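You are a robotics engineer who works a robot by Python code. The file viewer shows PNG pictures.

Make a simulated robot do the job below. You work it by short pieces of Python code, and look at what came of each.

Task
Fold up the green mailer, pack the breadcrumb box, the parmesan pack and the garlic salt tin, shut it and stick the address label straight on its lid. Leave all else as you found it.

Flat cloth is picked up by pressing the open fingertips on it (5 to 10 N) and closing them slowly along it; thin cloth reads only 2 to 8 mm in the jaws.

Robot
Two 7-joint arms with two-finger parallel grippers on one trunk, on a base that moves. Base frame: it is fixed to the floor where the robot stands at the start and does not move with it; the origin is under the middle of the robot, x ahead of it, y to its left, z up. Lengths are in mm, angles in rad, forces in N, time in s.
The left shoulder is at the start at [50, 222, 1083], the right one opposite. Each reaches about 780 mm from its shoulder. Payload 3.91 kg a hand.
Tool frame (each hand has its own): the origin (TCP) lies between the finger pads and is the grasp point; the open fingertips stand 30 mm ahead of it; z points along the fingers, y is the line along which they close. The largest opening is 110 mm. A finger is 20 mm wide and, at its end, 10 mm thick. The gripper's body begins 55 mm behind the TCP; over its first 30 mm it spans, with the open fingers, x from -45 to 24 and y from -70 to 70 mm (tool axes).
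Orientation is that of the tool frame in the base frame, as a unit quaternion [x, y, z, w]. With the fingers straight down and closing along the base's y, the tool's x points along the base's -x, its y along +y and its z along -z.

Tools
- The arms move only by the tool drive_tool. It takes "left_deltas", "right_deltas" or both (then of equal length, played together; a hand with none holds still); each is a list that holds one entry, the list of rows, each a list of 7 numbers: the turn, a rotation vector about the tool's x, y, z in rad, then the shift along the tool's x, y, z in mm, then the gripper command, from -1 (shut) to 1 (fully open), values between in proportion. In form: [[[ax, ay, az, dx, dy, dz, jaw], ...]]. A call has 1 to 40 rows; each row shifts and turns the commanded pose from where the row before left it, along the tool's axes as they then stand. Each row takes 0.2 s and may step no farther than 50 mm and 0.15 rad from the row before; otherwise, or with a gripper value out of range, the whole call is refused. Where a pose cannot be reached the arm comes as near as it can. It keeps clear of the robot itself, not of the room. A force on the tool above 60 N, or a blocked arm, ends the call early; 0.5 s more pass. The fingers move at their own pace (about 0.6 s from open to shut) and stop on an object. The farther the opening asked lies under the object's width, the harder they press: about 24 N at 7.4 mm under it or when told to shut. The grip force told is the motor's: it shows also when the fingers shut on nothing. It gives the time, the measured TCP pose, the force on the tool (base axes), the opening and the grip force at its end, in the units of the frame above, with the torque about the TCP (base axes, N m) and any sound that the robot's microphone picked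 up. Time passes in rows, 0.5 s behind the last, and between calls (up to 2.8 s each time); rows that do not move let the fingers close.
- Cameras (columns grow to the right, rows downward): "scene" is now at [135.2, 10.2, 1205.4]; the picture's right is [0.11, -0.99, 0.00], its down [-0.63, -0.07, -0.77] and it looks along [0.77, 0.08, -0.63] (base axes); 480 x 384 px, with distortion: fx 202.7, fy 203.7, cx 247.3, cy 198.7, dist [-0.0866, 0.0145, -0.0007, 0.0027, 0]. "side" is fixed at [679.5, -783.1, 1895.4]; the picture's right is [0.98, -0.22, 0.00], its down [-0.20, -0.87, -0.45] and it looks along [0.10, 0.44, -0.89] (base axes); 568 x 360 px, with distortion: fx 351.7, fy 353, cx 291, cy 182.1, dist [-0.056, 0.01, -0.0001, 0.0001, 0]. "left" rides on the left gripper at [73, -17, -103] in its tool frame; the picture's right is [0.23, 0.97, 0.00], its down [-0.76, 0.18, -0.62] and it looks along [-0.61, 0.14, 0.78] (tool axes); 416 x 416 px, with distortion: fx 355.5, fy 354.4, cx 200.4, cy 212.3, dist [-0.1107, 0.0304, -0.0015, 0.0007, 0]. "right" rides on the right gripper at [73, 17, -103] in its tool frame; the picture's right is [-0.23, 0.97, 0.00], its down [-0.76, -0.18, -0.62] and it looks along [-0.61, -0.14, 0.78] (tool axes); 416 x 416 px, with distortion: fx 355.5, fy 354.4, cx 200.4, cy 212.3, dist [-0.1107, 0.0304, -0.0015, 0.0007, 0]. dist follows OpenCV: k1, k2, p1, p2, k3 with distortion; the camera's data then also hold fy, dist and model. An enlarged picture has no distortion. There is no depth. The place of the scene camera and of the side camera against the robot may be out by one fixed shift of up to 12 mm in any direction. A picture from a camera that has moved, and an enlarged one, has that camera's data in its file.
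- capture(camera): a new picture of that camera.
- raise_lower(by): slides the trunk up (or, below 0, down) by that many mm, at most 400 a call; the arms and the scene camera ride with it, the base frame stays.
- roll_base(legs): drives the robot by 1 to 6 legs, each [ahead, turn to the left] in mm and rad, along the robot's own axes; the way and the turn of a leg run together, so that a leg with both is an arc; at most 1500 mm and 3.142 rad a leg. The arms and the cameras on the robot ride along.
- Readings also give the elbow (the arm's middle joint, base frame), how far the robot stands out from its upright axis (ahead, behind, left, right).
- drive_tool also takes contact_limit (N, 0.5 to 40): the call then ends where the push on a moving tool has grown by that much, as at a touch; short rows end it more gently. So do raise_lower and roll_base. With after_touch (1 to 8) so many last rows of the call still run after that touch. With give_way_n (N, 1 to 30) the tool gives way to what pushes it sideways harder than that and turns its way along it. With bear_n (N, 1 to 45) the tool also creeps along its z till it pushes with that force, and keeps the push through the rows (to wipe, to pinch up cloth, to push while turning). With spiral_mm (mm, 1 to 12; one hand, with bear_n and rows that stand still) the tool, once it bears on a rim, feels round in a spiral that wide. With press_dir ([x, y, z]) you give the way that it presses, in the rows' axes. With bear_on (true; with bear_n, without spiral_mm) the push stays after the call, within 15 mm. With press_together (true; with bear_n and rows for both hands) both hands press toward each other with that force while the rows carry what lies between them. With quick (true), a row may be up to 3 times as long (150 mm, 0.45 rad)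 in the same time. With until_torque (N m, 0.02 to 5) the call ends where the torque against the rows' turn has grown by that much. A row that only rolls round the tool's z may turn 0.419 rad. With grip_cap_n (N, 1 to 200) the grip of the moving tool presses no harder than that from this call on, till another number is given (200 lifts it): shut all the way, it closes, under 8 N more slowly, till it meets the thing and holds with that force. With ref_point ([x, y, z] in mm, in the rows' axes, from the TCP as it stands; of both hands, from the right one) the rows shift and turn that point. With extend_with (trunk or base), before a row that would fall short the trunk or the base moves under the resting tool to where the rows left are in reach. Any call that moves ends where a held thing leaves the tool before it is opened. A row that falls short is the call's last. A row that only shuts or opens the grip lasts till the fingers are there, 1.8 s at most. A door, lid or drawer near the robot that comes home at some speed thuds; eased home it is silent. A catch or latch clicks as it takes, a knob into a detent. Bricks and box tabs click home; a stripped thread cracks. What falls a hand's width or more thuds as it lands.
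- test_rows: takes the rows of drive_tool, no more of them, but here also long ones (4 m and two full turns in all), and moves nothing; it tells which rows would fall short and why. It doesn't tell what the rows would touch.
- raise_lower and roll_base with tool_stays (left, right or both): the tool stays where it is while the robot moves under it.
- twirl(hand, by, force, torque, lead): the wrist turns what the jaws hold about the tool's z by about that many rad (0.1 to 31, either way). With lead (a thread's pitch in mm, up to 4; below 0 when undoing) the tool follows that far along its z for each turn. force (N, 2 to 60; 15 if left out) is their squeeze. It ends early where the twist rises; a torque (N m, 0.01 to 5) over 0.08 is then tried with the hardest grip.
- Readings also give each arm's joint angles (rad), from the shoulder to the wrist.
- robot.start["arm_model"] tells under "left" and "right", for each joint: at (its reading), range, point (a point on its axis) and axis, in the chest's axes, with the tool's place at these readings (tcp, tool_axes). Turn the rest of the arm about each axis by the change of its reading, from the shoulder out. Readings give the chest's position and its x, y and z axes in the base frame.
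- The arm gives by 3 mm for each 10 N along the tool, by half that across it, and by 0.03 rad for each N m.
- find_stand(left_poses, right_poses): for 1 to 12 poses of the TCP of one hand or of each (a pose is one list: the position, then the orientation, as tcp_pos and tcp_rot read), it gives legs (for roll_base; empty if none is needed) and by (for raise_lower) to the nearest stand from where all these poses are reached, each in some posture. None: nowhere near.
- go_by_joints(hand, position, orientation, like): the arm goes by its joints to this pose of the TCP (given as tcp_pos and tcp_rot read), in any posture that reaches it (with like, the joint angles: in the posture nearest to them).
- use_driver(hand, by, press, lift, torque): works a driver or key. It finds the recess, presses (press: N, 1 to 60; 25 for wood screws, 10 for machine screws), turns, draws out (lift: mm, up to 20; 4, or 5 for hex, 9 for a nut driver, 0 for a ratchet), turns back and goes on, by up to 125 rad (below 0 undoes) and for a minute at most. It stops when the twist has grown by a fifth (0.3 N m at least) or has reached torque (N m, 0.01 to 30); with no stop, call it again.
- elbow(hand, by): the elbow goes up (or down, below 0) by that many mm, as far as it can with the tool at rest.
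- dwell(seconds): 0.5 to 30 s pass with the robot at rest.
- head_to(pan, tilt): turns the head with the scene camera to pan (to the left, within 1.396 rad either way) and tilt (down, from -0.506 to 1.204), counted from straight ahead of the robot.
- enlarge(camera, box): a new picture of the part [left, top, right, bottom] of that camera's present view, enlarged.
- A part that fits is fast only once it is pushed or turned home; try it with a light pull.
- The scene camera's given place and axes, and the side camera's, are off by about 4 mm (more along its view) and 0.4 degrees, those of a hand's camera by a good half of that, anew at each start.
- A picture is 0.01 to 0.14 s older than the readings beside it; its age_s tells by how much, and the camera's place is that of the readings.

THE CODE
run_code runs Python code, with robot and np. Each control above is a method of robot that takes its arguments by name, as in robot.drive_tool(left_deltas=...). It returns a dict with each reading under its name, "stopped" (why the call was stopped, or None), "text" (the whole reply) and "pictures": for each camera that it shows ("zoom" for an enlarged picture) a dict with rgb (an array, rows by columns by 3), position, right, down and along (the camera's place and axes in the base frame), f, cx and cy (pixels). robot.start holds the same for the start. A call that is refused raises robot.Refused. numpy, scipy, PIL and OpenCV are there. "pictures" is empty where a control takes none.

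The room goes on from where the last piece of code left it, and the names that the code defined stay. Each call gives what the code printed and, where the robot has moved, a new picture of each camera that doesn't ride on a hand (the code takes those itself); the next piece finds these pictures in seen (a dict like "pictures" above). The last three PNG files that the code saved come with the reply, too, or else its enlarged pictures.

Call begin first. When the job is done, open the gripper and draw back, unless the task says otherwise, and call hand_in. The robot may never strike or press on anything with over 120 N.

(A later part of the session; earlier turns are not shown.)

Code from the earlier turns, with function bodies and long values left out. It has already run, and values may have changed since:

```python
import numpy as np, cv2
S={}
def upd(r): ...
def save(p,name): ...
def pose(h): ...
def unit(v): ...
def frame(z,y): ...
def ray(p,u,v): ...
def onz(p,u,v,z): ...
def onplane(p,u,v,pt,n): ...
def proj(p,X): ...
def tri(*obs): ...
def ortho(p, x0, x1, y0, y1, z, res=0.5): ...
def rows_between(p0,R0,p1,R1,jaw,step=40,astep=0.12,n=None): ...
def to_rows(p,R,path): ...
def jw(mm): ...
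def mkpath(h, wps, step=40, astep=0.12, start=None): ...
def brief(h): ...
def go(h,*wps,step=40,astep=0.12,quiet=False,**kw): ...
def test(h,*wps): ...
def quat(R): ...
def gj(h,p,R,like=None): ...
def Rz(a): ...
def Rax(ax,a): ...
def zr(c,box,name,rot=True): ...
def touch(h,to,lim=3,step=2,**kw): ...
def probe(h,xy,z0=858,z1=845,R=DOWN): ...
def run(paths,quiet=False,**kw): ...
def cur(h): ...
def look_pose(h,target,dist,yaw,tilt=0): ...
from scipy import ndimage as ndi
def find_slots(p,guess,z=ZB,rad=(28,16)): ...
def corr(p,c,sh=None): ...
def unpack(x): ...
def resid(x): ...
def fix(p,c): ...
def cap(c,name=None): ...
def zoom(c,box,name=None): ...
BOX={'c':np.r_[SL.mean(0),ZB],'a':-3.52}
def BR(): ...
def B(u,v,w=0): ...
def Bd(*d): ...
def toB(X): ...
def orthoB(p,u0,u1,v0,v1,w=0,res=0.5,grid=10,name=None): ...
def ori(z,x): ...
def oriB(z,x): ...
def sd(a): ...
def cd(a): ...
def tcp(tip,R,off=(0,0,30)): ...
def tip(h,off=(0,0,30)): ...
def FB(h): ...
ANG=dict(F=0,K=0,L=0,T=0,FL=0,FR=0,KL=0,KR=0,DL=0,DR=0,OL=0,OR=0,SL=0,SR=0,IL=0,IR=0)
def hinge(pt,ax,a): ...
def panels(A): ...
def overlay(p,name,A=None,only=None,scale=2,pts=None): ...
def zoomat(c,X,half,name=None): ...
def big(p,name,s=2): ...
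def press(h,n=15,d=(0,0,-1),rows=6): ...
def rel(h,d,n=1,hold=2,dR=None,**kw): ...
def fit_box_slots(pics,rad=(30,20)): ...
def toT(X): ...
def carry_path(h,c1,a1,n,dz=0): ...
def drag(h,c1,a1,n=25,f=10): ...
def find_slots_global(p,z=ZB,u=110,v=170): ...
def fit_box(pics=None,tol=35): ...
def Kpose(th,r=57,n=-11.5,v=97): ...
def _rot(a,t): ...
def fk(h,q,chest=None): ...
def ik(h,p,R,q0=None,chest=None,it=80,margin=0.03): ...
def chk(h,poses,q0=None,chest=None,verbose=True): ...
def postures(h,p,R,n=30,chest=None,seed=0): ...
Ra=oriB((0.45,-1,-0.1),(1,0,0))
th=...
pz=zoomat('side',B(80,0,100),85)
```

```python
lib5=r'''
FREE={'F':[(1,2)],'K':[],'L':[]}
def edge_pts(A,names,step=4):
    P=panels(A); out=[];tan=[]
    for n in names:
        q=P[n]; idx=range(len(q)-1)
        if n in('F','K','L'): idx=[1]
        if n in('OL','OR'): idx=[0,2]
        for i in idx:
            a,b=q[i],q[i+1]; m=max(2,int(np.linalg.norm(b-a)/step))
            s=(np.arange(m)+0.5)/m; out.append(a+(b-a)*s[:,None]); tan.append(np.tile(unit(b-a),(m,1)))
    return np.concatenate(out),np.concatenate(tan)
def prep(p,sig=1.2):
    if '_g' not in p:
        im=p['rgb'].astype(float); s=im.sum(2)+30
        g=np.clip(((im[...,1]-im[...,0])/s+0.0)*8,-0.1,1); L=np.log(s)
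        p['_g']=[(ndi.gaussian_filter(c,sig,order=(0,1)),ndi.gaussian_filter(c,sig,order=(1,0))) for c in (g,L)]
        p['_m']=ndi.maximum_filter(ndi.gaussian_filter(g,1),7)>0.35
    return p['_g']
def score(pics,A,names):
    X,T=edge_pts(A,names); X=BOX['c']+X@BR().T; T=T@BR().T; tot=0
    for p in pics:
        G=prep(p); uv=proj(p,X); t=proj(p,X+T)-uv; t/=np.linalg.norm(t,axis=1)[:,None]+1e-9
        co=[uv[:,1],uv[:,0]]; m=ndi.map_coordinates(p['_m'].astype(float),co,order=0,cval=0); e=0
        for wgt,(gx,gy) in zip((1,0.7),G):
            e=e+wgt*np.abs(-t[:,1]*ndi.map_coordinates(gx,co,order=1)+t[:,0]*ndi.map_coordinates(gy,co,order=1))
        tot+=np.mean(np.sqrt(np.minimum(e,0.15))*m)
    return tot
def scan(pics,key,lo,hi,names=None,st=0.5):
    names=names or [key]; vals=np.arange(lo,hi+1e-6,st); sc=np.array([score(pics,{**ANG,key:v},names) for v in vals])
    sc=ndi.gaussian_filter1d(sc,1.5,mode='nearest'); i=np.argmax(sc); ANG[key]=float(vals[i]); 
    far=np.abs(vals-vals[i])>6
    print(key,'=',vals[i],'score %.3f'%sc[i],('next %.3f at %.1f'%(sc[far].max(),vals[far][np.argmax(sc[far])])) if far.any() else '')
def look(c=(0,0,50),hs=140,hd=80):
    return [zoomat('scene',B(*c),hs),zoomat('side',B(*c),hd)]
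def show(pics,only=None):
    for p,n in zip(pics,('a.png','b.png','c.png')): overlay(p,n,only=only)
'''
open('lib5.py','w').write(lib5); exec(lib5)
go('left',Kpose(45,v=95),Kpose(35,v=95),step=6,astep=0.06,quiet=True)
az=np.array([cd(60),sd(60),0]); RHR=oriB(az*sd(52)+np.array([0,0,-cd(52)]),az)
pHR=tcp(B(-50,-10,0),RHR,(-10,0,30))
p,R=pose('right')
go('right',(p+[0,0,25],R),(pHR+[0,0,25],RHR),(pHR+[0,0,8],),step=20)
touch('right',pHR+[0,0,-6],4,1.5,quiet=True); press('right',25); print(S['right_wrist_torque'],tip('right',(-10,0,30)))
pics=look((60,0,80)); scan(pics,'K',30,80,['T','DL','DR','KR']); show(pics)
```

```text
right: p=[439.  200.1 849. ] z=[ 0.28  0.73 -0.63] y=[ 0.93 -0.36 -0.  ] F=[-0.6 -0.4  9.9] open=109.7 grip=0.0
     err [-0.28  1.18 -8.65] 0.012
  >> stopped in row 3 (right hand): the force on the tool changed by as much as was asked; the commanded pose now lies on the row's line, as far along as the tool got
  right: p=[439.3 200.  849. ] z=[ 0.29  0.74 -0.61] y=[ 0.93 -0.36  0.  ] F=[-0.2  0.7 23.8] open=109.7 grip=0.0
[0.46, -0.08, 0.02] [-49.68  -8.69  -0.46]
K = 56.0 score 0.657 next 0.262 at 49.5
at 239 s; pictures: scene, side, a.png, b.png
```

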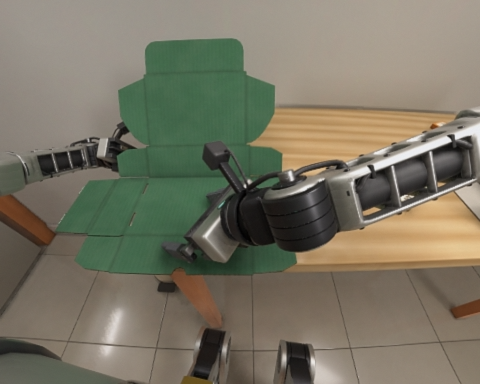

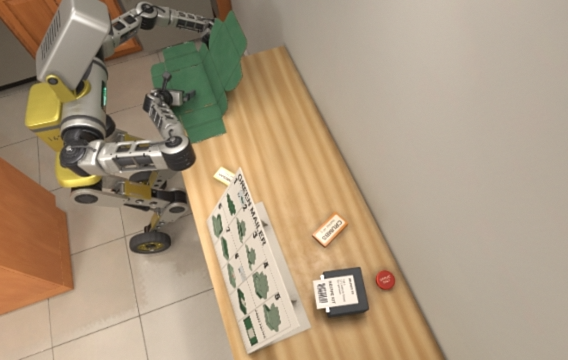

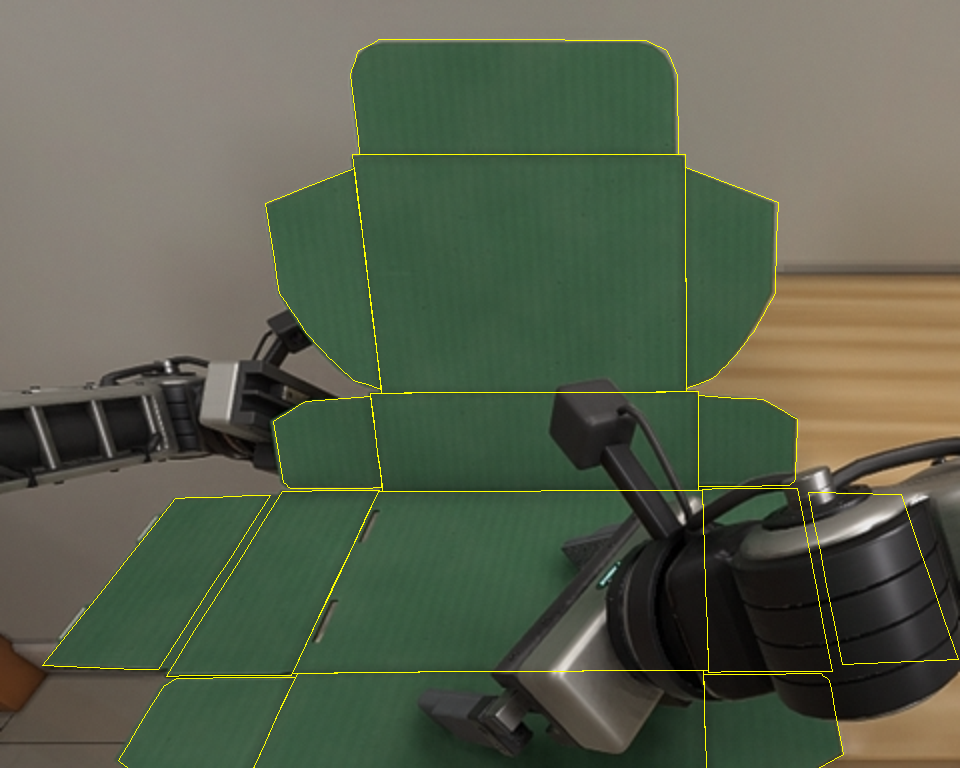

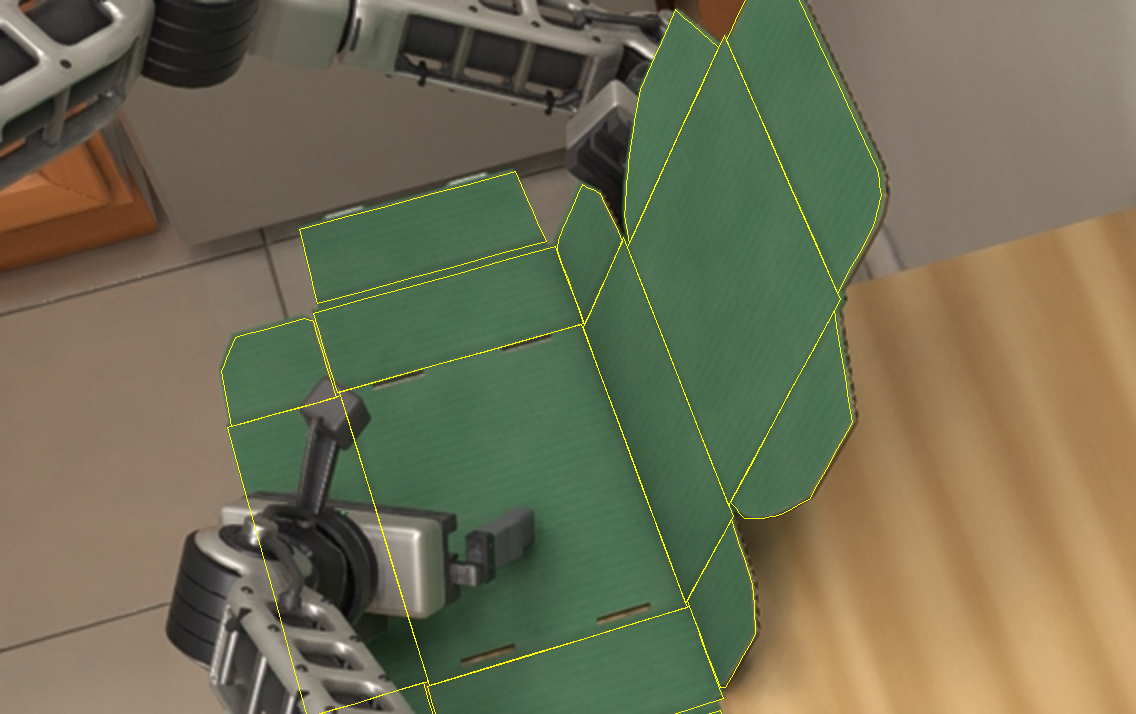

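```python
def Kpose(th,r=57,n=-11.5,v=95,s=1):
    thr=min(th,105)
    rad=np.array([s*cd(thr),0,sd(thr)]); nor=np.array([-s*sd(thr),0,cd(thr)])
    k=15*min(th,90)/90
    z=unit(np.array([0,-1.,0])+np.tan(np.radians(12))*nor-np.tan(np.radians(k))*rad)
    R=oriB(z,rad)
    n=n-10*(cd(th-thr)+sd(th-thr)-1)
    t=B(s*(73.7+r*cd(th)-n*sd(th)),v,-1.5+r*sd(th)+n*cd(th))
    return tcp(t,R),R
go('left',*[Kpose(t) for t in (45,60,75,90,100)],step=5,astep=0.05,quiet=True)
for th in (110,120,128):
    go('left',Kpose(th),(None,None,None,2),step=3,astep=0.04,quiet=True); print(th,tip('left'),FB('left'),FB('right'))
    if np.linalg.norm(FB('left'))>12: break
upd(robot.dwell(seconds=2)); print(FB('left'))
pics=look((20,0,80)); scan(pics,'K',110,140,['T','DL','DR','KR']); overlay(pics[1],'c.png')
go('left',*[Kpose(t) for t in (115,100,85,70,62)],step=5,astep=0.05,quiet=True)
pics=look((60,0,80)); scan(pics,'K',60,110,['T','DL','DR','KR']); show(pics)
```

```text
110 [67.6  95.67 57.41] [ 2.95 -0.55 -1.7 ] [ 0.12  0.79 24.1 ]
120 [58.01 94.1  54.17] [ 5.19  0.22 -2.4 ] [ 0.52  0.12 24.2 ]
128 [49.46 95.46 51.43] [ 6.63  1.01 -1.6 ] [-0.55 -0.32 23.9 ]
[ 6.1   0.89 -1.3 ]
K = 125.0 score 0.537 next 0.278 at 138.5
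K = 93.0 score 0.422 next 0.201 at 99.5
at 255 s; pictures: scene, side, c.png, a.png, b.png
```

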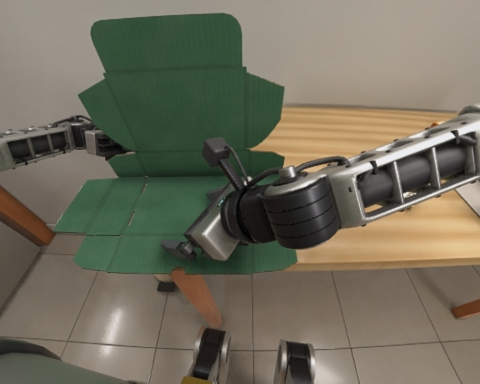

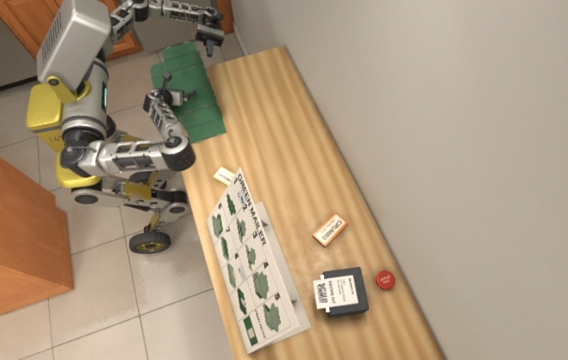

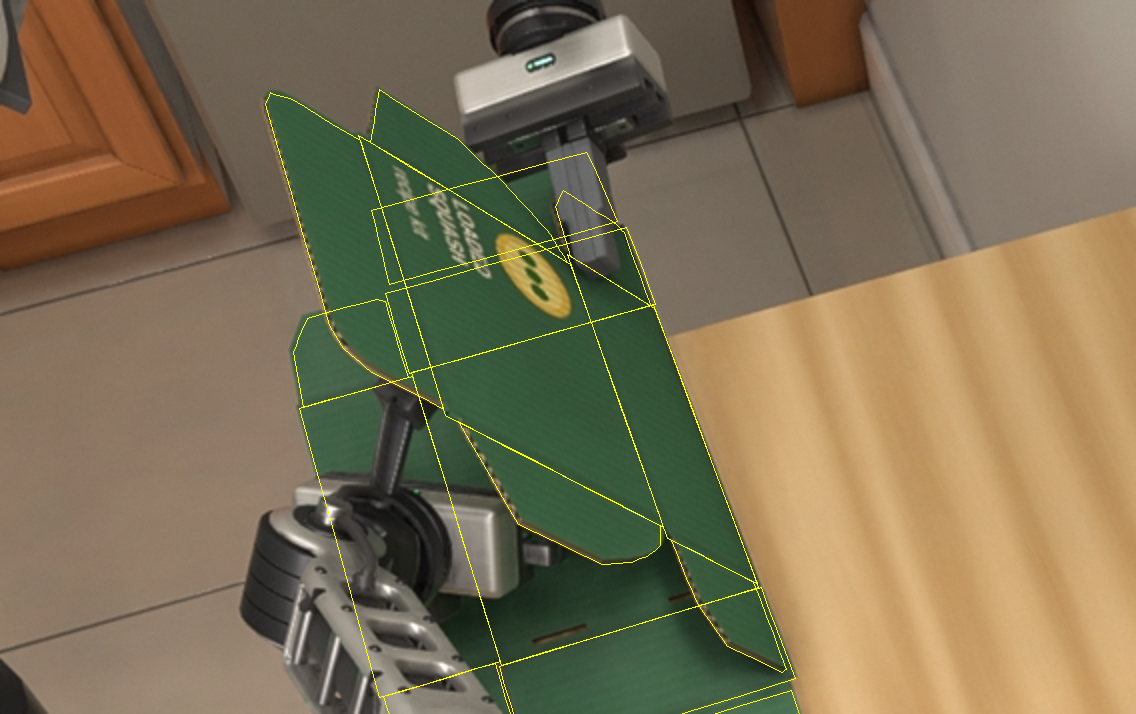

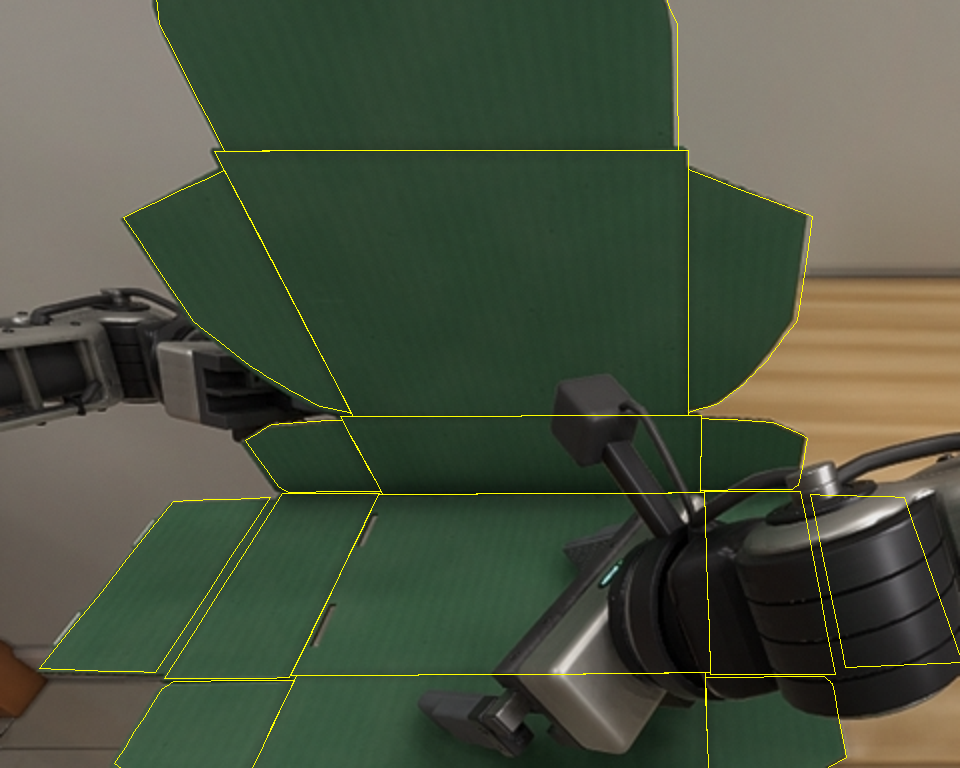

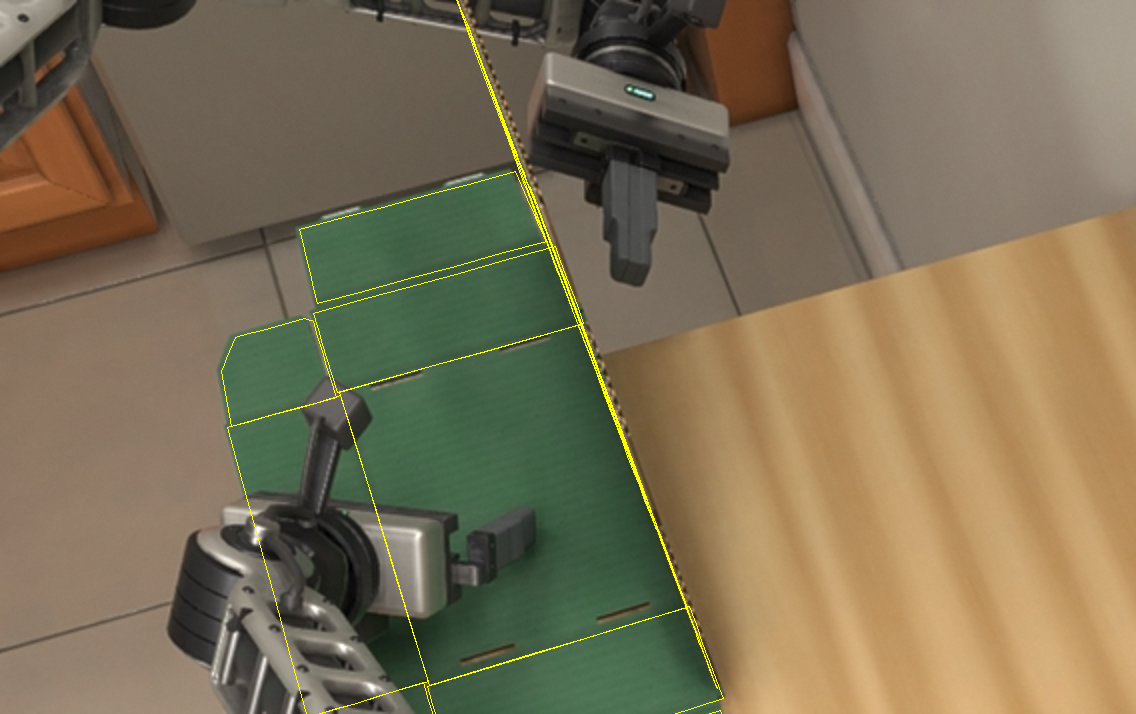

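```python
def Fpose(th,r=57,n=-11.5,v=95,roll0=35):
    s=-1; thr=np.clip(th,roll0,105)
    rad=np.array([s*cd(thr),0,sd(thr)]); 
    nor=np.array([-s*sd(min(th,105)),0,cd(min(th,105))]); rad2=np.array([s*cd(min(th,105)),0,sd(min(th,105))])
    z=unit(np.array([0,-1.,0])+np.tan(np.radians(12))*nor-np.tan(np.radians(15))*rad2)
    R=oriB(z,rad); d=abs(th-thr)
    n=n-10*(cd(d)+sd(d)-1)
    t=B(s*(73.7+r*cd(th)-n*sd(th)),v,-1.5+r*sd(th)+n*cd(th))
    return tcp(t,R),R
Ru=oriB((0,-1,-0.3),(0,0,1))
pre=[Kpose(62,v=200),(tcp(B(60,210,110),Ru),Ru),(tcp(B(-150,205,90),Ru),Ru)]
for r0 in (0,45):
    print(r0); chk('left',pre+[Fpose(0,n=-30,v=200,roll0=r0),Fpose(0,n=-25,roll0=r0)]+[Fpose(t,roll0=r0) for t in (0,30,60,90,122)])
```

```text
0
[ 1.34  1.04 -1.76  0.71  0.    1.98 -1.5 ] err 4.4 0.012 elbow [344. 549. 973.] wrist [594. 662. 881.]
[ 1.61  1.56 -1.67  1.42 -0.28  1.54 -1.62] err 0.0 0.000 elbow [ 207.  599. 1013.] wrist [490. 658. 997.]
[ 1.58  2.27 -1.71  2.06 -0.36  1.59 -1.7 ] err 0.0 0.000 elbow [   7.  543. 1011.] wrist [283. 621. 977.]
[ 2.48  2.54 -2.36  1.7  -0.58  1.75 -2.97] err 54.1 0.166 elbow [ 48. 484. 819.] wrist [290. 639. 797.]
[ 2.35  2.54 -2.54  2.13 -0.68  1.32 -2.97] err 58.6 0.205 elbow [ 25. 482. 835.] wrist [311. 523. 823.]
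[ 2.35  2.54 -2.54  2.15 -0.66  1.31 -2.97] err 53.6 0.189 elbow [ 26. 482. 835.] wrist [312. 519. 827.]
[ 1.99  2.54 -2.46  2.28 -0.54  1.13 -2.84] err 0.2 0.001 elbow [-28. 483. 903.] wrist [251. 502. 830.]
[ 1.75  2.33 -2.2   2.38 -0.44  0.95 -2.29] err 0.0 0.000 elbow [ -6. 529. 968.] wrist [272. 505. 892.]
[ 1.54  2.11 -1.89  2.34 -0.36  0.91 -1.7 ] err 0.0 0.000 elbow [  48.  568. 1013.] wrist [320. 513. 935.]
[ 1.46  1.94 -1.77  2.23 -0.34  0.93 -1.41] err 0.1 0.000 elbow [  95.  587. 1020.] wrist [365. 520. 943.]
45
[ 1.34  1.04 -1.76  0.71  0.    1.98 -1.5 ] err 4.4 0.012 elbow [344. 549. 973.] wrist [594. 662. 881.]
[ 1.61  1.56 -1.67  1.42 -0.28  1.54 -1.62] err 0.0 0.000 elbow [ 207.  599. 1013.] wrist [490. 658. 997.]
[ 1.58  2.27 -1.71  2.06 -0.36  1.59 -1.7 ] err 0.0 0.000 elbow [   7.  543. 1011.] wrist [283. 621. 977.]
[ 2.24  2.5  -2.53  1.71 -0.44  1.63 -2.69] err 0.0 0.000 elbow [ 11. 490. 858.] wrist [248. 608. 743.]
[ 2.08  2.54 -2.54  2.11 -0.5   1.32 -2.65] err 38.2 0.070 elbow [-17. 482. 883.] wrist [253. 528. 792.]
[ 2.08  2.54 -2.54  2.13 -0.49  1.31 -2.64] err 30.0 0.055 elbow [-17. 482. 884.] wrist [255. 523. 796.]
[ 1.98  2.53 -2.47  2.28 -0.53  1.13 -2.6 ] err 0.0 0.000 elbow [-28. 484. 905.] wrist [250. 502. 828.]
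[ 1.82  2.37 -2.22  2.38 -0.5   0.98 -2.22] err 0.0 0.000 elbow [-10. 522. 953.] wrist [272. 505. 892.]
[ 1.62  2.12 -1.94  2.34 -0.41  0.92 -1.65] err 0.0 0.000 elbow [  44.  566. 1000.] wrist [320. 513. 935.]
[ 1.55  1.94 -1.84  2.23 -0.38  0.94 -1.37] err 0.1 0.000 elbow [  93.  587. 1011.] wrist [365. 520. 943.]
at 255 s; pictures: none, as the robot has not moved
```

```python
cp=np.array(S['chest position']); cR=np.array(S['chest axes']).T; print(cp)
pre=[(tcp(B(60,210,110),Ru),Ru),(tcp(B(-150,205,90),Ru),Ru)]
RH2=oriB((sd(12),0,-cd(12)),(-1,0,0)); pH2=tcp(B(10,10,0),RH2,(10,0,30))
for dz in (100,150):
    ch=(cp+[0,0,dz],cR)
    print(dz); chk('left',pre+[Fpose(0,n=-30,v=200,roll0=45),Fpose(0,n=-25,roll0=45)]+[Fpose(t,roll0=45) for t in (0,30,60,90,122)],chest=ch)
    chk('right',[(pH2,RH2)],chest=ch)
```

```text
[ 130.5   80.  1014.2]
100
[ 1.4   1.48 -1.79  1.33 -0.19  1.47 -1.94] err 0.0 0.000 elbow [ 228.  596. 1102.] wrist [490. 658. 997.]
[ 1.29  2.1  -1.94  1.95 -0.33  1.39 -2.16] err 0.0 0.000 elbow [  53.  569. 1144.] wrist [283. 621. 977.]
[ 2.43  2.54 -2.54  1.42 -0.66  1.83 -2.7 ] err 55.6 0.095 elbow [ 40. 482. 923.] wrist [242. 649. 802.]
[ 2.13  2.54 -2.54  1.93 -0.6   1.44 -2.68] err 101.4 0.178 elbow [-11. 482. 974.] wrist [244. 564. 865.]
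[ 2.12  2.54 -2.54  1.95 -0.59  1.42 -2.67] err 92.6 0.164 elbow [-12. 482. 976.] wrist [245. 559. 868.]
[ 2.04  2.54 -2.54  2.09 -0.63  1.24 -2.66] err 51.4 0.085 elbow [-23. 482. 993.] wrist [241. 531. 886.]
[ 2.12  2.54 -2.54  2.17 -0.8   1.15 -2.24] err 14.9 0.021 elbow [-12. 482. 976.] wrist [267. 513. 907.]
[ 2.02  2.15 -2.54  2.17 -0.65  0.94 -1.77] err 0.2 0.000 elbow [  52.  557. 1032.] wrist [320. 513. 935.]
[ 2.    1.9  -2.54  2.07 -0.49  0.89 -1.59] err 0.0 0.000 elbow [ 112.  588. 1064.] wrist [365. 520. 943.]
[ 1.81 -0.37 -2.06  1.35 -1.43  1.06 -1.62] err 0.0 0.000 elbow [ 446.  -19. 1169.] wrist [ 466.  239. 1041.]
150
[ 1.26  1.4  -1.81  1.24 -0.13  1.45 -2.09] err 0.0 0.000 elbow [ 247.  592. 1139.] wrist [490. 658. 997.]
[ 1.12  1.94 -2.    1.85 -0.23  1.3  -2.4 ] err 0.0 0.000 elbow [  98.  587. 1196.] wrist [283. 621. 977.]
[ 2.61  2.54 -2.54  1.15 -0.81  1.98 -2.76] err 83.4 0.130 elbow [ 76. 481. 951.] wrist [243. 678. 819.]
[ 2.17  2.54 -2.54  1.83 -0.66  1.5  -2.69] err 134.4 0.228 elbow [  -4.  482. 1016.] wrist [241. 583. 901.]
[ 2.16  2.54 -2.54  1.86 -0.65  1.48 -2.69] err 125.4 0.215 elbow [  -6.  482. 1018.] wrist [242. 577. 905.]
[ 2.06  2.54 -2.54  2.   -0.67  1.29 -2.67] err 84.4 0.137 elbow [ -19.  482. 1037.] wrist [237. 549. 923.]
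[ 2.12  2.54 -2.54  2.09 -0.82  1.2  -2.29] err 47.9 0.067 elbow [ -12.  482. 1026.] wrist [260. 530. 942.]
[ 2.32  2.54 -2.54  2.1  -1.03  1.31 -1.54] err 32.6 0.036 elbow [ 20. 482. 989.] wrist [304. 529. 964.]
[ 2.51  2.54 -2.54  2.04 -1.12  1.45 -1.16] err 43.9 0.047 elbow [ 55. 482. 963.] wrist [337. 540. 978.]
[ 1.62 -0.37 -2.07  1.29 -1.6   1.08 -1.59] err 0.0 0.000 elbow [ 451.  -19. 1169.] wrist [ 466.  239. 1041.]
at 255 s; pictures: none, as the robot has not moved
```

```python
for da,dz,dx in ((22,0,0),(22,-30,-40),(0,0,-100)):
    ch=(cp+[dx,0,dz],Rz(da)@cR)
    print(da,dz,dx); chk('left',pre+[Fpose(0,n=-30,v=200,roll0=45),Fpose(0,n=-25,roll0=45)]+[Fpose(t,roll0=45) for t in (0,30,60,90,122)],chest=ch)
    chk('right',[(pH2,RH2)],chest=ch)
postures('left',*Fpose(0,n=-25,roll0=45))
```

```text
22 0 0
[ 1.6   0.85 -1.7   1.03 -0.22  1.6  -1.67] err 0.0 0.000 elbow [ 213.  579. 1019.] wrist [490. 658. 997.]
[ 1.62  1.59 -1.75  1.92 -0.32  1.44 -1.66] err 0.0 0.000 elbow [  -2.  587. 1012.] wrist [283. 621. 977.]
[ 0.07  1.24 -0.71  1.61 -0.07  1.41 -2.96] err 0.0 0.000 elbow [ 13. 571. 908.] wrist [248. 608. 743.]
[ 0.02  1.15 -0.73  1.9  -0.15  1.07 -2.97] err 0.0 0.000 elbow [ 13. 559. 882.] wrist [264. 504. 748.]
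[ 0.02  1.18 -0.71  1.94 -0.13  1.05 -2.96] err 0.0 0.000 elbow [ 12. 563. 890.] wrist [264. 504. 762.]
[-0.02  1.4  -0.63  2.16 -0.05  0.84 -2.94] err 0.1 0.000 elbow [  1. 581. 952.] wrist [250. 502. 828.]
[ 0.19  1.47 -0.63  2.23 -0.23  0.74 -2.36] err 0.1 0.000 elbow [  8. 588. 976.] wrist [272. 505. 892.]
[ 0.54  1.32 -0.73  2.14 -0.58  0.89 -1.39] err 0.0 0.000 elbow [ 42. 591. 948.] wrist [320. 513. 935.]
[ 0.73  1.17 -0.82  1.99 -0.7   1.03 -1.02] err 0.0 0.000 elbow [ 86. 590. 926.] wrist [365. 520. 943.]
[ 2.55 -0.3  -2.54  1.76 -0.46  0.66 -1.91] err 0.0 0.000 elbow [ 380.   47. 1239.] wrist [ 466.  239. 1041.]
22 -30 -40
[ 1.64  0.67 -1.68  0.75 -0.21  1.71 -1.63] err 0.2 0.000 elbow [220. 553. 998.] wrist [489. 657. 997.]
[ 1.68  1.46 -1.72  1.83 -0.29  1.43 -1.57] err 0.1 0.000 elbow [ -5. 597. 987.] wrist [283. 621. 977.]
[ 0.56  1.28 -1.17  1.62  0.08  1.35 -2.97] err 0.0 0.000 elbow [  7. 588. 902.] wrist [248. 608. 743.]
[ 0.36  1.17 -0.98  1.9  -0.04  1.   -2.95] err 0.0 0.000 elbow [  9. 575. 865.] wrist [264. 504. 748.]
[ 0.37  1.19 -0.97  1.94 -0.03  0.98 -2.93] err 0.0 0.000 elbow [  7. 577. 872.] wrist [264. 504. 762.]
[ 0.44  1.36 -0.94  2.13 -0.05  0.77 -2.8 ] err 0.1 0.000 elbow [-10. 589. 919.] wrist [250. 502. 828.]
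[ 0.71  1.38 -0.99  2.17 -0.3   0.72 -2.15] err 0.1 0.001 elbow [  0. 594. 936.] wrist [272. 505. 892.]
[ 1.01  1.25 -1.1   2.04 -0.53  0.88 -1.33] err 0.0 0.000 elbow [ 44. 599. 933.] wrist [320. 513. 935.]
[ 1.13  1.11 -1.16  1.87 -0.58  1.   -1.02] err 0.1 0.000 elbow [ 87. 596. 928.] wrist [365. 520. 943.]
[ 2.5  -0.2  -2.54  1.64 -0.52  0.79 -1.97] err 0.1 0.000 elbow [ 366.   25. 1207.] wrist [ 466.  239. 1041.]
0 0 -100
[ 1.61  1.18 -1.72  0.93 -0.22  1.64 -1.67] err 0.0 0.000 elbow [ 216.  568. 1017.] wrist [490. 658. 997.]
[ 1.63  1.93 -1.74  1.87 -0.34  1.44 -1.63] err 0.0 0.000 elbow [  -3.  588. 1006.] wrist [283. 621. 977.]
[ 1.9   1.93 -2.54  1.75  0.06  1.32 -2.97] err 40.4 0.094 elbow [ -1. 585. 969.] wrist [230. 613. 798.]
[ 1.89  1.9  -2.54  2.05  0.05  0.99 -2.97] err 55.0 0.138 elbow [  6. 587. 972.] wrist [245. 526. 822.]
[ 1.9   1.91 -2.54  2.06  0.06  0.99 -2.97] err 47.4 0.119 elbow [  6. 587. 970.] wrist [247. 524. 825.]
[ 1.93  1.92 -2.54  2.14  0.03  0.83 -2.97] err 6.1 0.015 elbow [  4. 586. 967.] wrist [248. 505. 836.]
[ 1.71  1.86 -2.16  2.19 -0.1   0.73 -2.47] err 0.0 0.000 elbow [ 16. 592. 994.] wrist [272. 505. 892.]
[ 1.56  1.73 -1.85  2.09 -0.26  0.8  -1.68] err 0.0 0.000 elbow [  55.  599. 1009.] wrist [320. 513. 935.]
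[ 1.54  1.59 -1.78  1.94 -0.29  0.89 -1.36] err 0.1 0.000 elbow [  96.  600. 1010.] wrist [365. 520. 943.]
[ 2.25 -0.37 -2.54  1.22 -0.34  0.79 -2.47] err 59.9 0.125 elbow [ 302.  -25. 1174.] wrist [ 483.  157. 1040.]
[-0.46 -0.07  0.85  2.03 -1.03  1.91 -2.15] elbow [ 63. 297. 741.]
[-0.47 -0.06  0.84  2.03  2.12 -1.9   0.98] elbow [ 60. 300. 742.]
[-1.03  0.76  0.35  2.03 -0.36  1.23 -2.92] elbow [ 12. 514. 890.]
[-0.74  1.66 -0.59  2.03 -2.6  -1.32 -0.74] elbow [ 206.  599. 1015.]
[2.48 1.49 2.49 2.03 0.53 1.32 2.41] elbow [ 203.  599. 1014.]
[-1.02  0.74  0.36  2.03  2.76 -1.24  0.25] elbow [ 10. 509. 886.]
[-0.19  1.63 -1.11  2.03 -2.64 -1.3  -0.69] elbow [ 192.  600. 1011.]
[-0.15  1.62 -1.14  2.03  0.5   1.29  2.45] elbow [ 191.  600. 1011.]
at 255 s; pictures: none, as the robot has not moved
```

```python
go('left',Kpose(62,v=150),(tcp(B(110,205,90),Ru),Ru),(tcp(B(60,215,110),Ru),Ru),(tcp(B(-130,215,100),Ru),Ru),step=20,astep=0.08)
p,R=pose('right'); Rt=oriB((0.15,0.35,-1),(-1,0,0))
go('right',(p+[0,0,40],R),(p+[0,-60,70],R),step=20,quiet=True)
print(S['right_joint angles'])
r=upd(robot.roll_base(legs=[[0,0.38]],tool_stays='both')); print(r['stopped'],S['robot x, y, heading'])
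upd(robot.head_to(pan=-0.05,tilt=0.8))
RH2=ori(Bd(0.1,0.45,-1),Bd(0.6,1,0))
RH2=oriB((0.12,sd(25),-cd(25)),(0,1,0)); 
brief('left');brief('right')
test('left',Fpose(0,n=-30,v=200,roll0=55),Fpose(0,n=-25,roll0=55),*[Fpose(t,roll0=55) for t in (0,30,60,90,122)])
```

```text
left: p=[328.8 453.8 929.5] z=[ 0.14 -0.95 -0.29] y=[-0.99 -0.15  0.  ] F=[-0.8  0.2 -0.2] open=0.0 grip=19.5
[2.0, 0.517, -1.81, 2.381, 1.042, -0.651, -2.079]
None [134.1, 81.0, 0.146]
  left: p=[330.6 454.  930.6] z=[ 0.14 -0.95 -0.28] y=[-0.99 -0.14  0.  ] F=[ 0.2 -0.5  0.4] open=0.0 grip=19.3
  right: p=[441.4 139.8 909.2] z=[ 0.29  0.72 -0.63] y=[ 0.93 -0.37 -0.  ] F=[ 0.2 -0.3  0.1] open=109.7 grip=0.1
9 rows: left hand would fall short: row 2, 3, 4 (row 2: joint 3, 7 at its end (1 is at the shoulder); short by 9.0 mm and 0.052 rad; another posture of the arm reaches the last pose; with extend_with the robot looks for a place from which the rows are in reach)
at 265 s; pictures: scene, side
```

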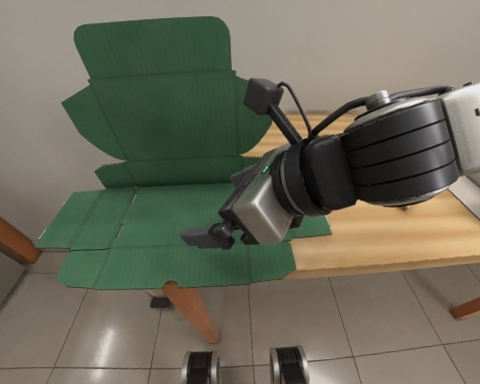

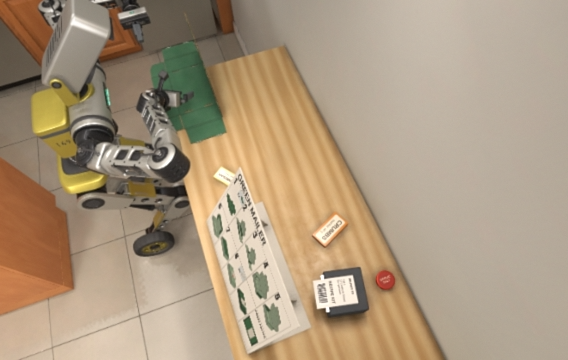

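```python
print(r['text'][-500:])
RH2=oriB((sd(12),sd(8),-cd(12)),(-1,0,0)); pH2=tcp(B(10,10,0),RH2,(10,0,30))
Rm=oriB((0.2,0.2,-1),(0,-1,0)); Rn=oriB((0.2,0.3,-1),(1,0.3,0))
test('right',(B(-40,-150,130),Rn),(B(-40,-150,130),Rm),(B(-30,-120,130),RH2),(pH2+[0,0,80],RH2),(pH2,RH2))
```

```text
.3, -0.7]
right_wrist_torque: [0.02, -0.03, -0.03]
right_opening: 109.7
right_finger_force: 0.1
right_joint angles: [2.009, 0.675, -1.82, 2.503, 0.979, -0.756, -1.977]
right_elbow: [458.3, -270.3, 1098.1]
trunk travel left (down, up): [-238.0, 245.0]
robot x, y, heading: [134.1, 81.0, 0.146]
stands out: [386.0, 293.0, 569.0, 458.0]
chest position: [131.3, 80.5, 996.7]
chest axes: [[0.9897, 0.1432, 0.0], [-0.1432, 0.9897, 0.0001], [0.0, -0.0001, 1.0]]
head pan, tilt: [0.15, 0.85]
cut short: leg 1
14 rows: every row is in reach
at 265 s; pictures: scene, side
```

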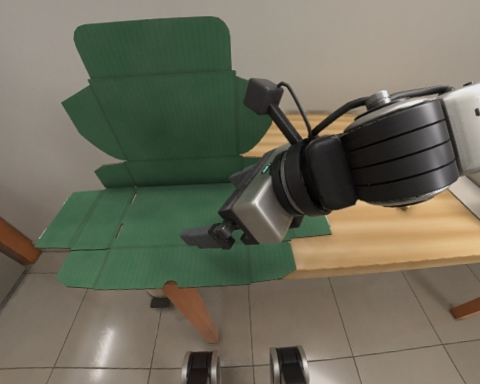

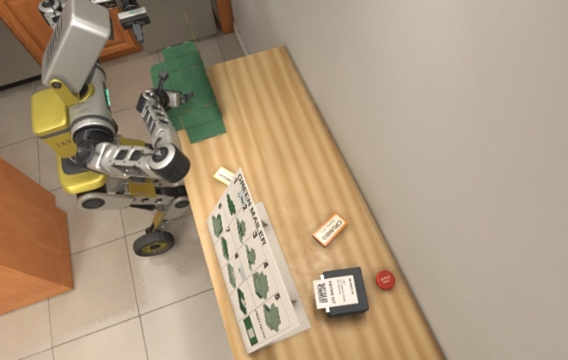

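```python
go('right',(B(-70,-140,150),Rn),(B(-70,-150,150),Rm),(B(-50,-110,140),RH2),(pH2+Bd(-15,-20,70),RH2),step=25,astep=0.1)
print(S['right_joint angles'])
r=upd(robot.roll_base(legs=[[0,0.22]],tool_stays='both')); print(r['text'][-60:],S['robot x, y, heading'],S['chest position'])
brief('left');brief('right')
test('left',Fpose(0,n=-30,v=200,roll0=55),Fpose(0,n=-25,roll0=55),*[Fpose(t,roll0=55) for t in (0,30,60,90,122)])
fit_box()
```

```text
right: p=[495.2 217.2 922.7] z=[ 0.18  0.17 -0.97] y=[-0.15  0.98  0.14] F=[-0.4  0.2  0.2] open=109.7 grip=0.1
[2.396, -0.021, -2.056, 1.702, 2.234, -0.953, 1.41]
2, 0.0], [0.0001, 0.0, 1.0]]
head pan, tilt: [-0.051, 0.799] [132.4, 84.6, 0.359] [131.8, 80.1, 1004.3]
  left: p=[331.5 453.5 931.2] z=[ 0.13 -0.95 -0.28] y=[-0.99 -0.14  0.01] F=[0.  0.5 1.1] open=0.0 grip=18.8
  right: p=[495.5 214.2 923.9] z=[ 0.18  0.17 -0.97] y=[-0.15  0.98  0.14] F=[-1.1  0.4  0.1] open=109.7 grip=0.1
9 rows: every row is in reach
box [493.08 233.85   9.09] [2 0 3 1 2 0 3] rms 0.29
at 278 s; pictures: scene, side, 346_zoom.png, 348_zoom.png
```

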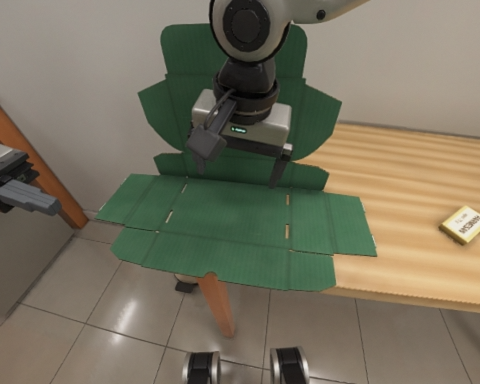

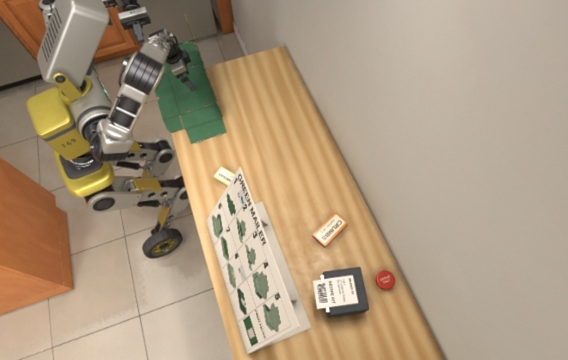

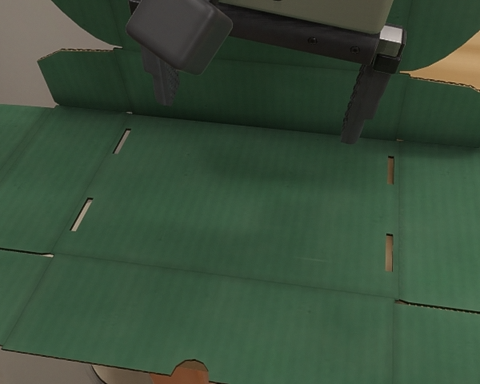

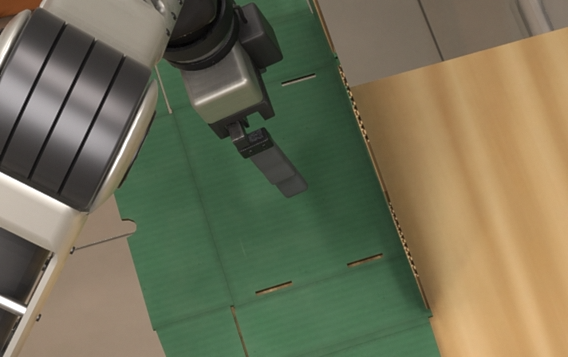

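```python
RH2=oriB((sd(12),0,-cd(12)),(-1,0,0)); pH2=tcp(B(12,8,0),RH2,(10,0,30))
def hold(h,p,R,n=25,up=25,jaw=1):
    go(h,(p+[0,0,up],R,jaw),step=25,quiet=True); go(h,(p+[0,0,7],R,jaw),quiet=True)
    touch(h,p+[0,0,-7],4,1.5,quiet=True); press(h,n); print('  torque',S[h+'_wrist_torque'],'tip',tip(h))
hold('right',pH2,RH2,33)
go('left',Fpose(0,n=-32,v=205,roll0=55,r=62),Fpose(0,n=-25,roll0=55),step=12,astep=0.06,contact_limit=5); print(tip('left'),S['left_joint angles'])
overlay(zoomat('scene',B(-80,100,0),150),'a.png'); big(cap('left'),'b.png')
```

```text
>> stopped in row 7 (right hand): the force on the tool changed by as much as was asked; the commanded pose now lies on the row's line, as far along as the tool got
  right: p=[506.2 242.7 855.3] z=[ 0.21  0.03 -0.98] y=[-0.16  0.99  0.  ] F=[-1.2 -3.7 33.1] open=109.4 grip=0.1
  torque [-0.3, 0.13, 0.03] tip [20.64  6.72  2.67]
  left: p=[334.7 331.4 788.2] z=[ 0.4  -0.89  0.2 ] y=[-0.71 -0.44 -0.55] F=[ 0.  -0.2  0.6] open=0.0 grip=18.6
     err [-2.33 -2.45  1.36] 0.004
[-133.38   92.93  -29.14] [0.272, 1.251, -1.082, 1.911, 0.033, 1.056, -3.005]
at 294 s; pictures: scene, side, a.png, b.png
```

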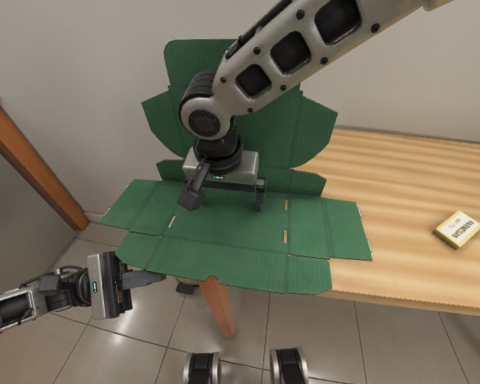

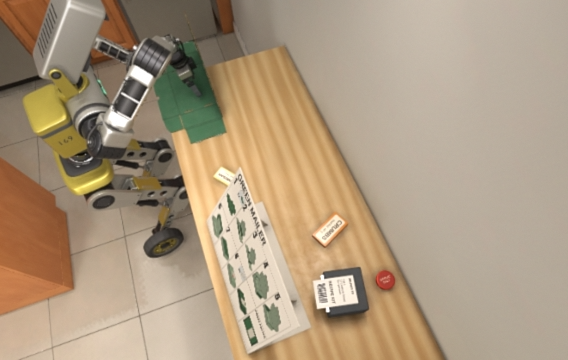

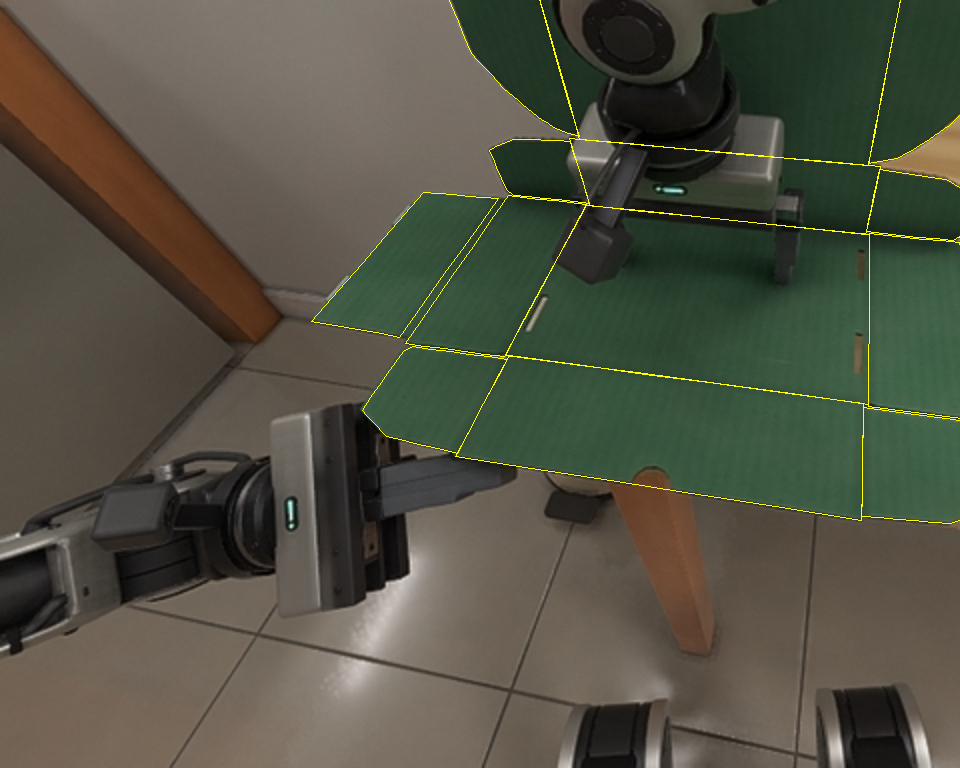

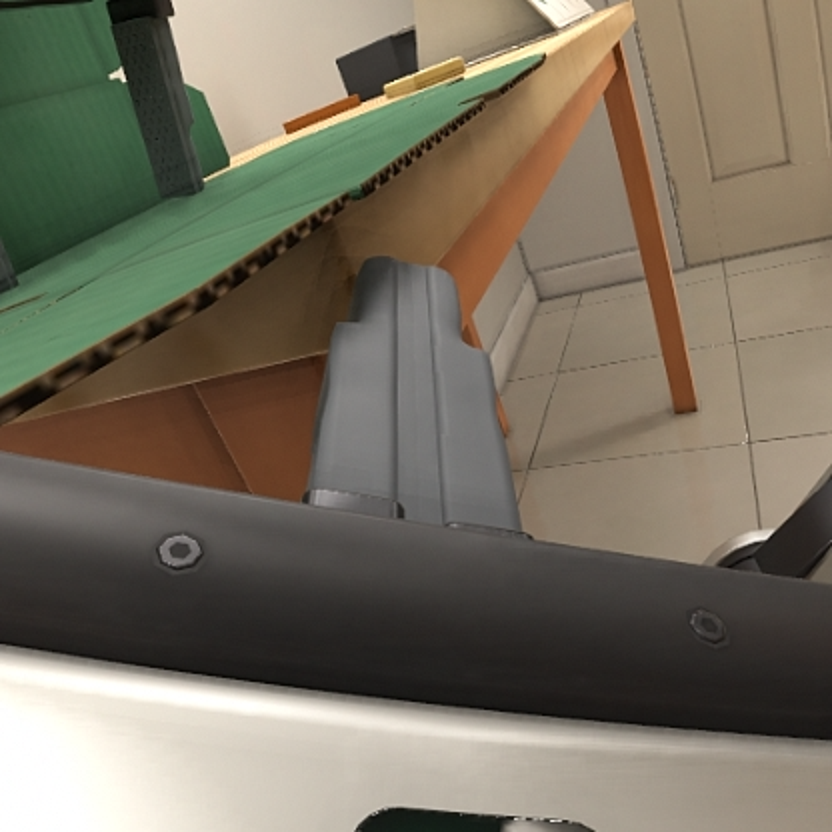

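```python
FP=lambda t,**k: Fpose(t,roll0=55,**k)
for ths in ((0,10,20),(30,45,60),(75,90,100)):
    go('left',*[FP(t,r=55) for t in ths],(None,None,None,2),step=4,astep=0.04,quiet=True); print(ths[-1],tip('left'),FB('left'),FB('right'))
    if np.linalg.norm(FB('left'))>12: break
else:
    go('left',FP(110),FP(120),(None,None,None,2),step=3,astep=0.04,quiet=True); print(tip('left'),FB('left'),FB('right'))
pics=look((-50,0,40),120,60); scan(pics,'F',90,135,['F','FL','FR']); show(pics)
```

```text
20 [-128.1    96.17    0.88] [ 3.18 -1.01 -5.4 ] [-2.46 -2.75 34.  ]
60 [-112.67   94.32   41.15] [-1.81  0.69 -4.5 ] [-2.2  -2.99 33.5 ]
100 [-76.83  96.84  56.22] [-2.03 -0.69  0.3 ] [-1.26 -2.84 33.9 ]
[-57.72  94.49  54.37] [-4.74  1.37 -1.6 ] [-0.35 -2.17 33.3 ]
F = 114.0 score 0.500 next 0.428 at 120.5
at 306 s; pictures: scene, side, a.png, b.png
```

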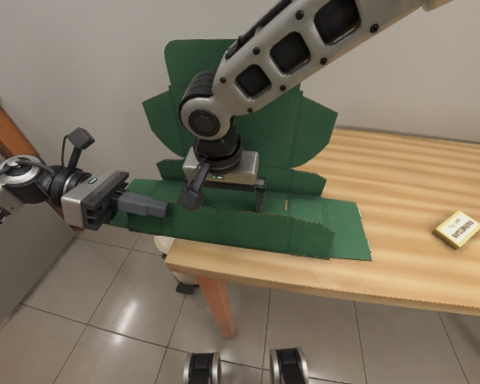

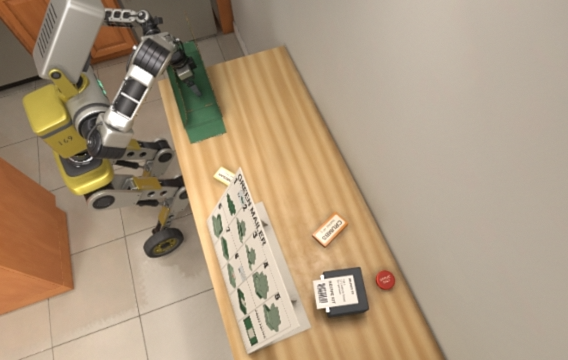

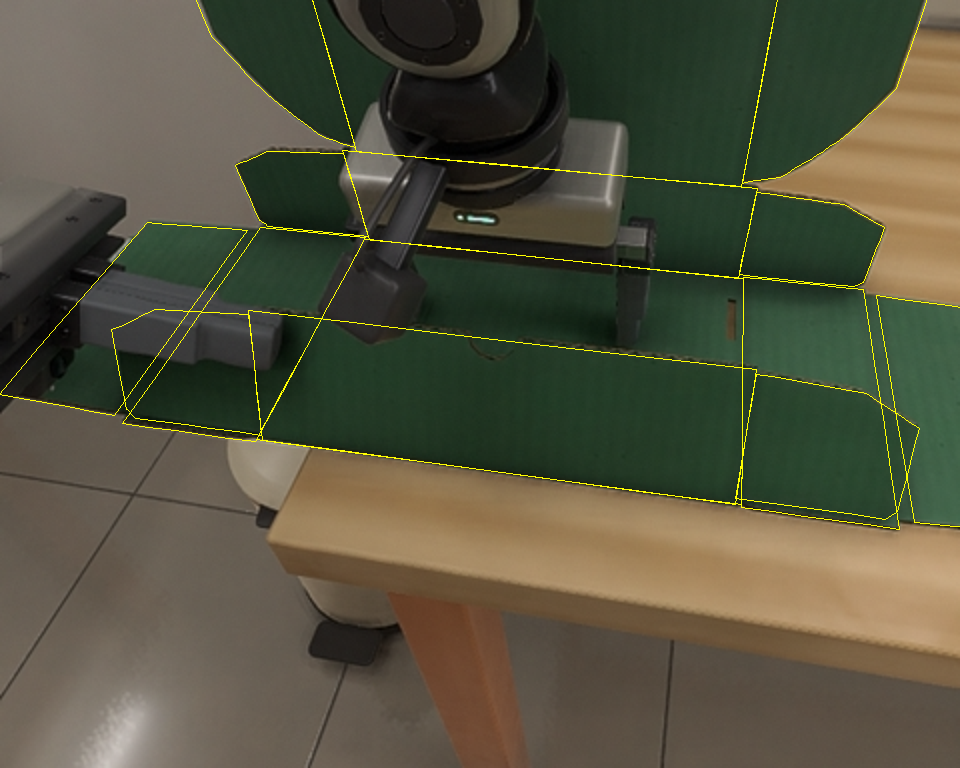

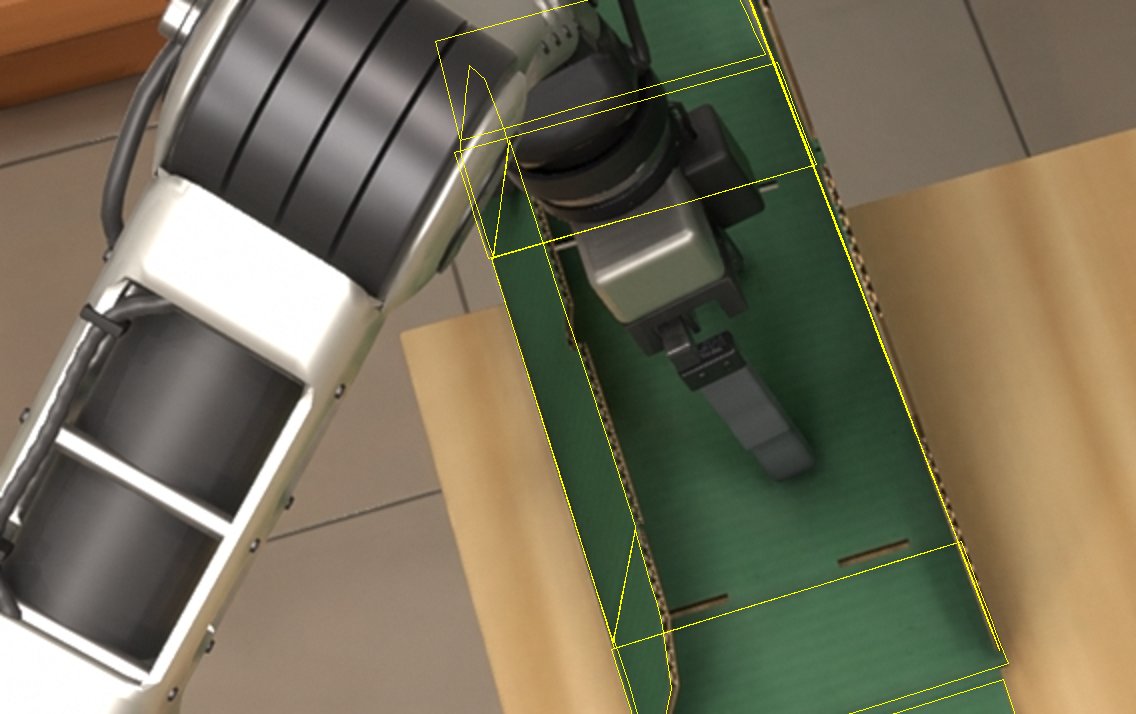

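```python
go('left',FP(124),(None,None,None,2),step=3,astep=0.04,quiet=True); upd(robot.dwell(seconds=2)); print(tip('left'),FB('left'))
pics=look((-50,0,40),120,60); scan(pics[1:],'F',90,135,['F','FR'])
go('left',*[FP(t) for t in (110,95,80,70)],step=5,astep=0.05,quiet=True)
pics=look((-50,0,40),120,60); scan(pics[1:],'F',70,105,['F','FR']);scan(pics[:1],'F',70,105,['F','FR','FL']); show(pics)
```

```text
[-51.82  96.38  54.62] [-3.84 -0.6   0.8 ]
F = 95.5 score 0.288 next 0.285 at 119.5
F = 90.0 score 0.246 next 0.167 at 96.5
F = 87.5 score 0.331 next 0.201 at 94.0
at 313 s; pictures: scene, side, a.png, b.png
```

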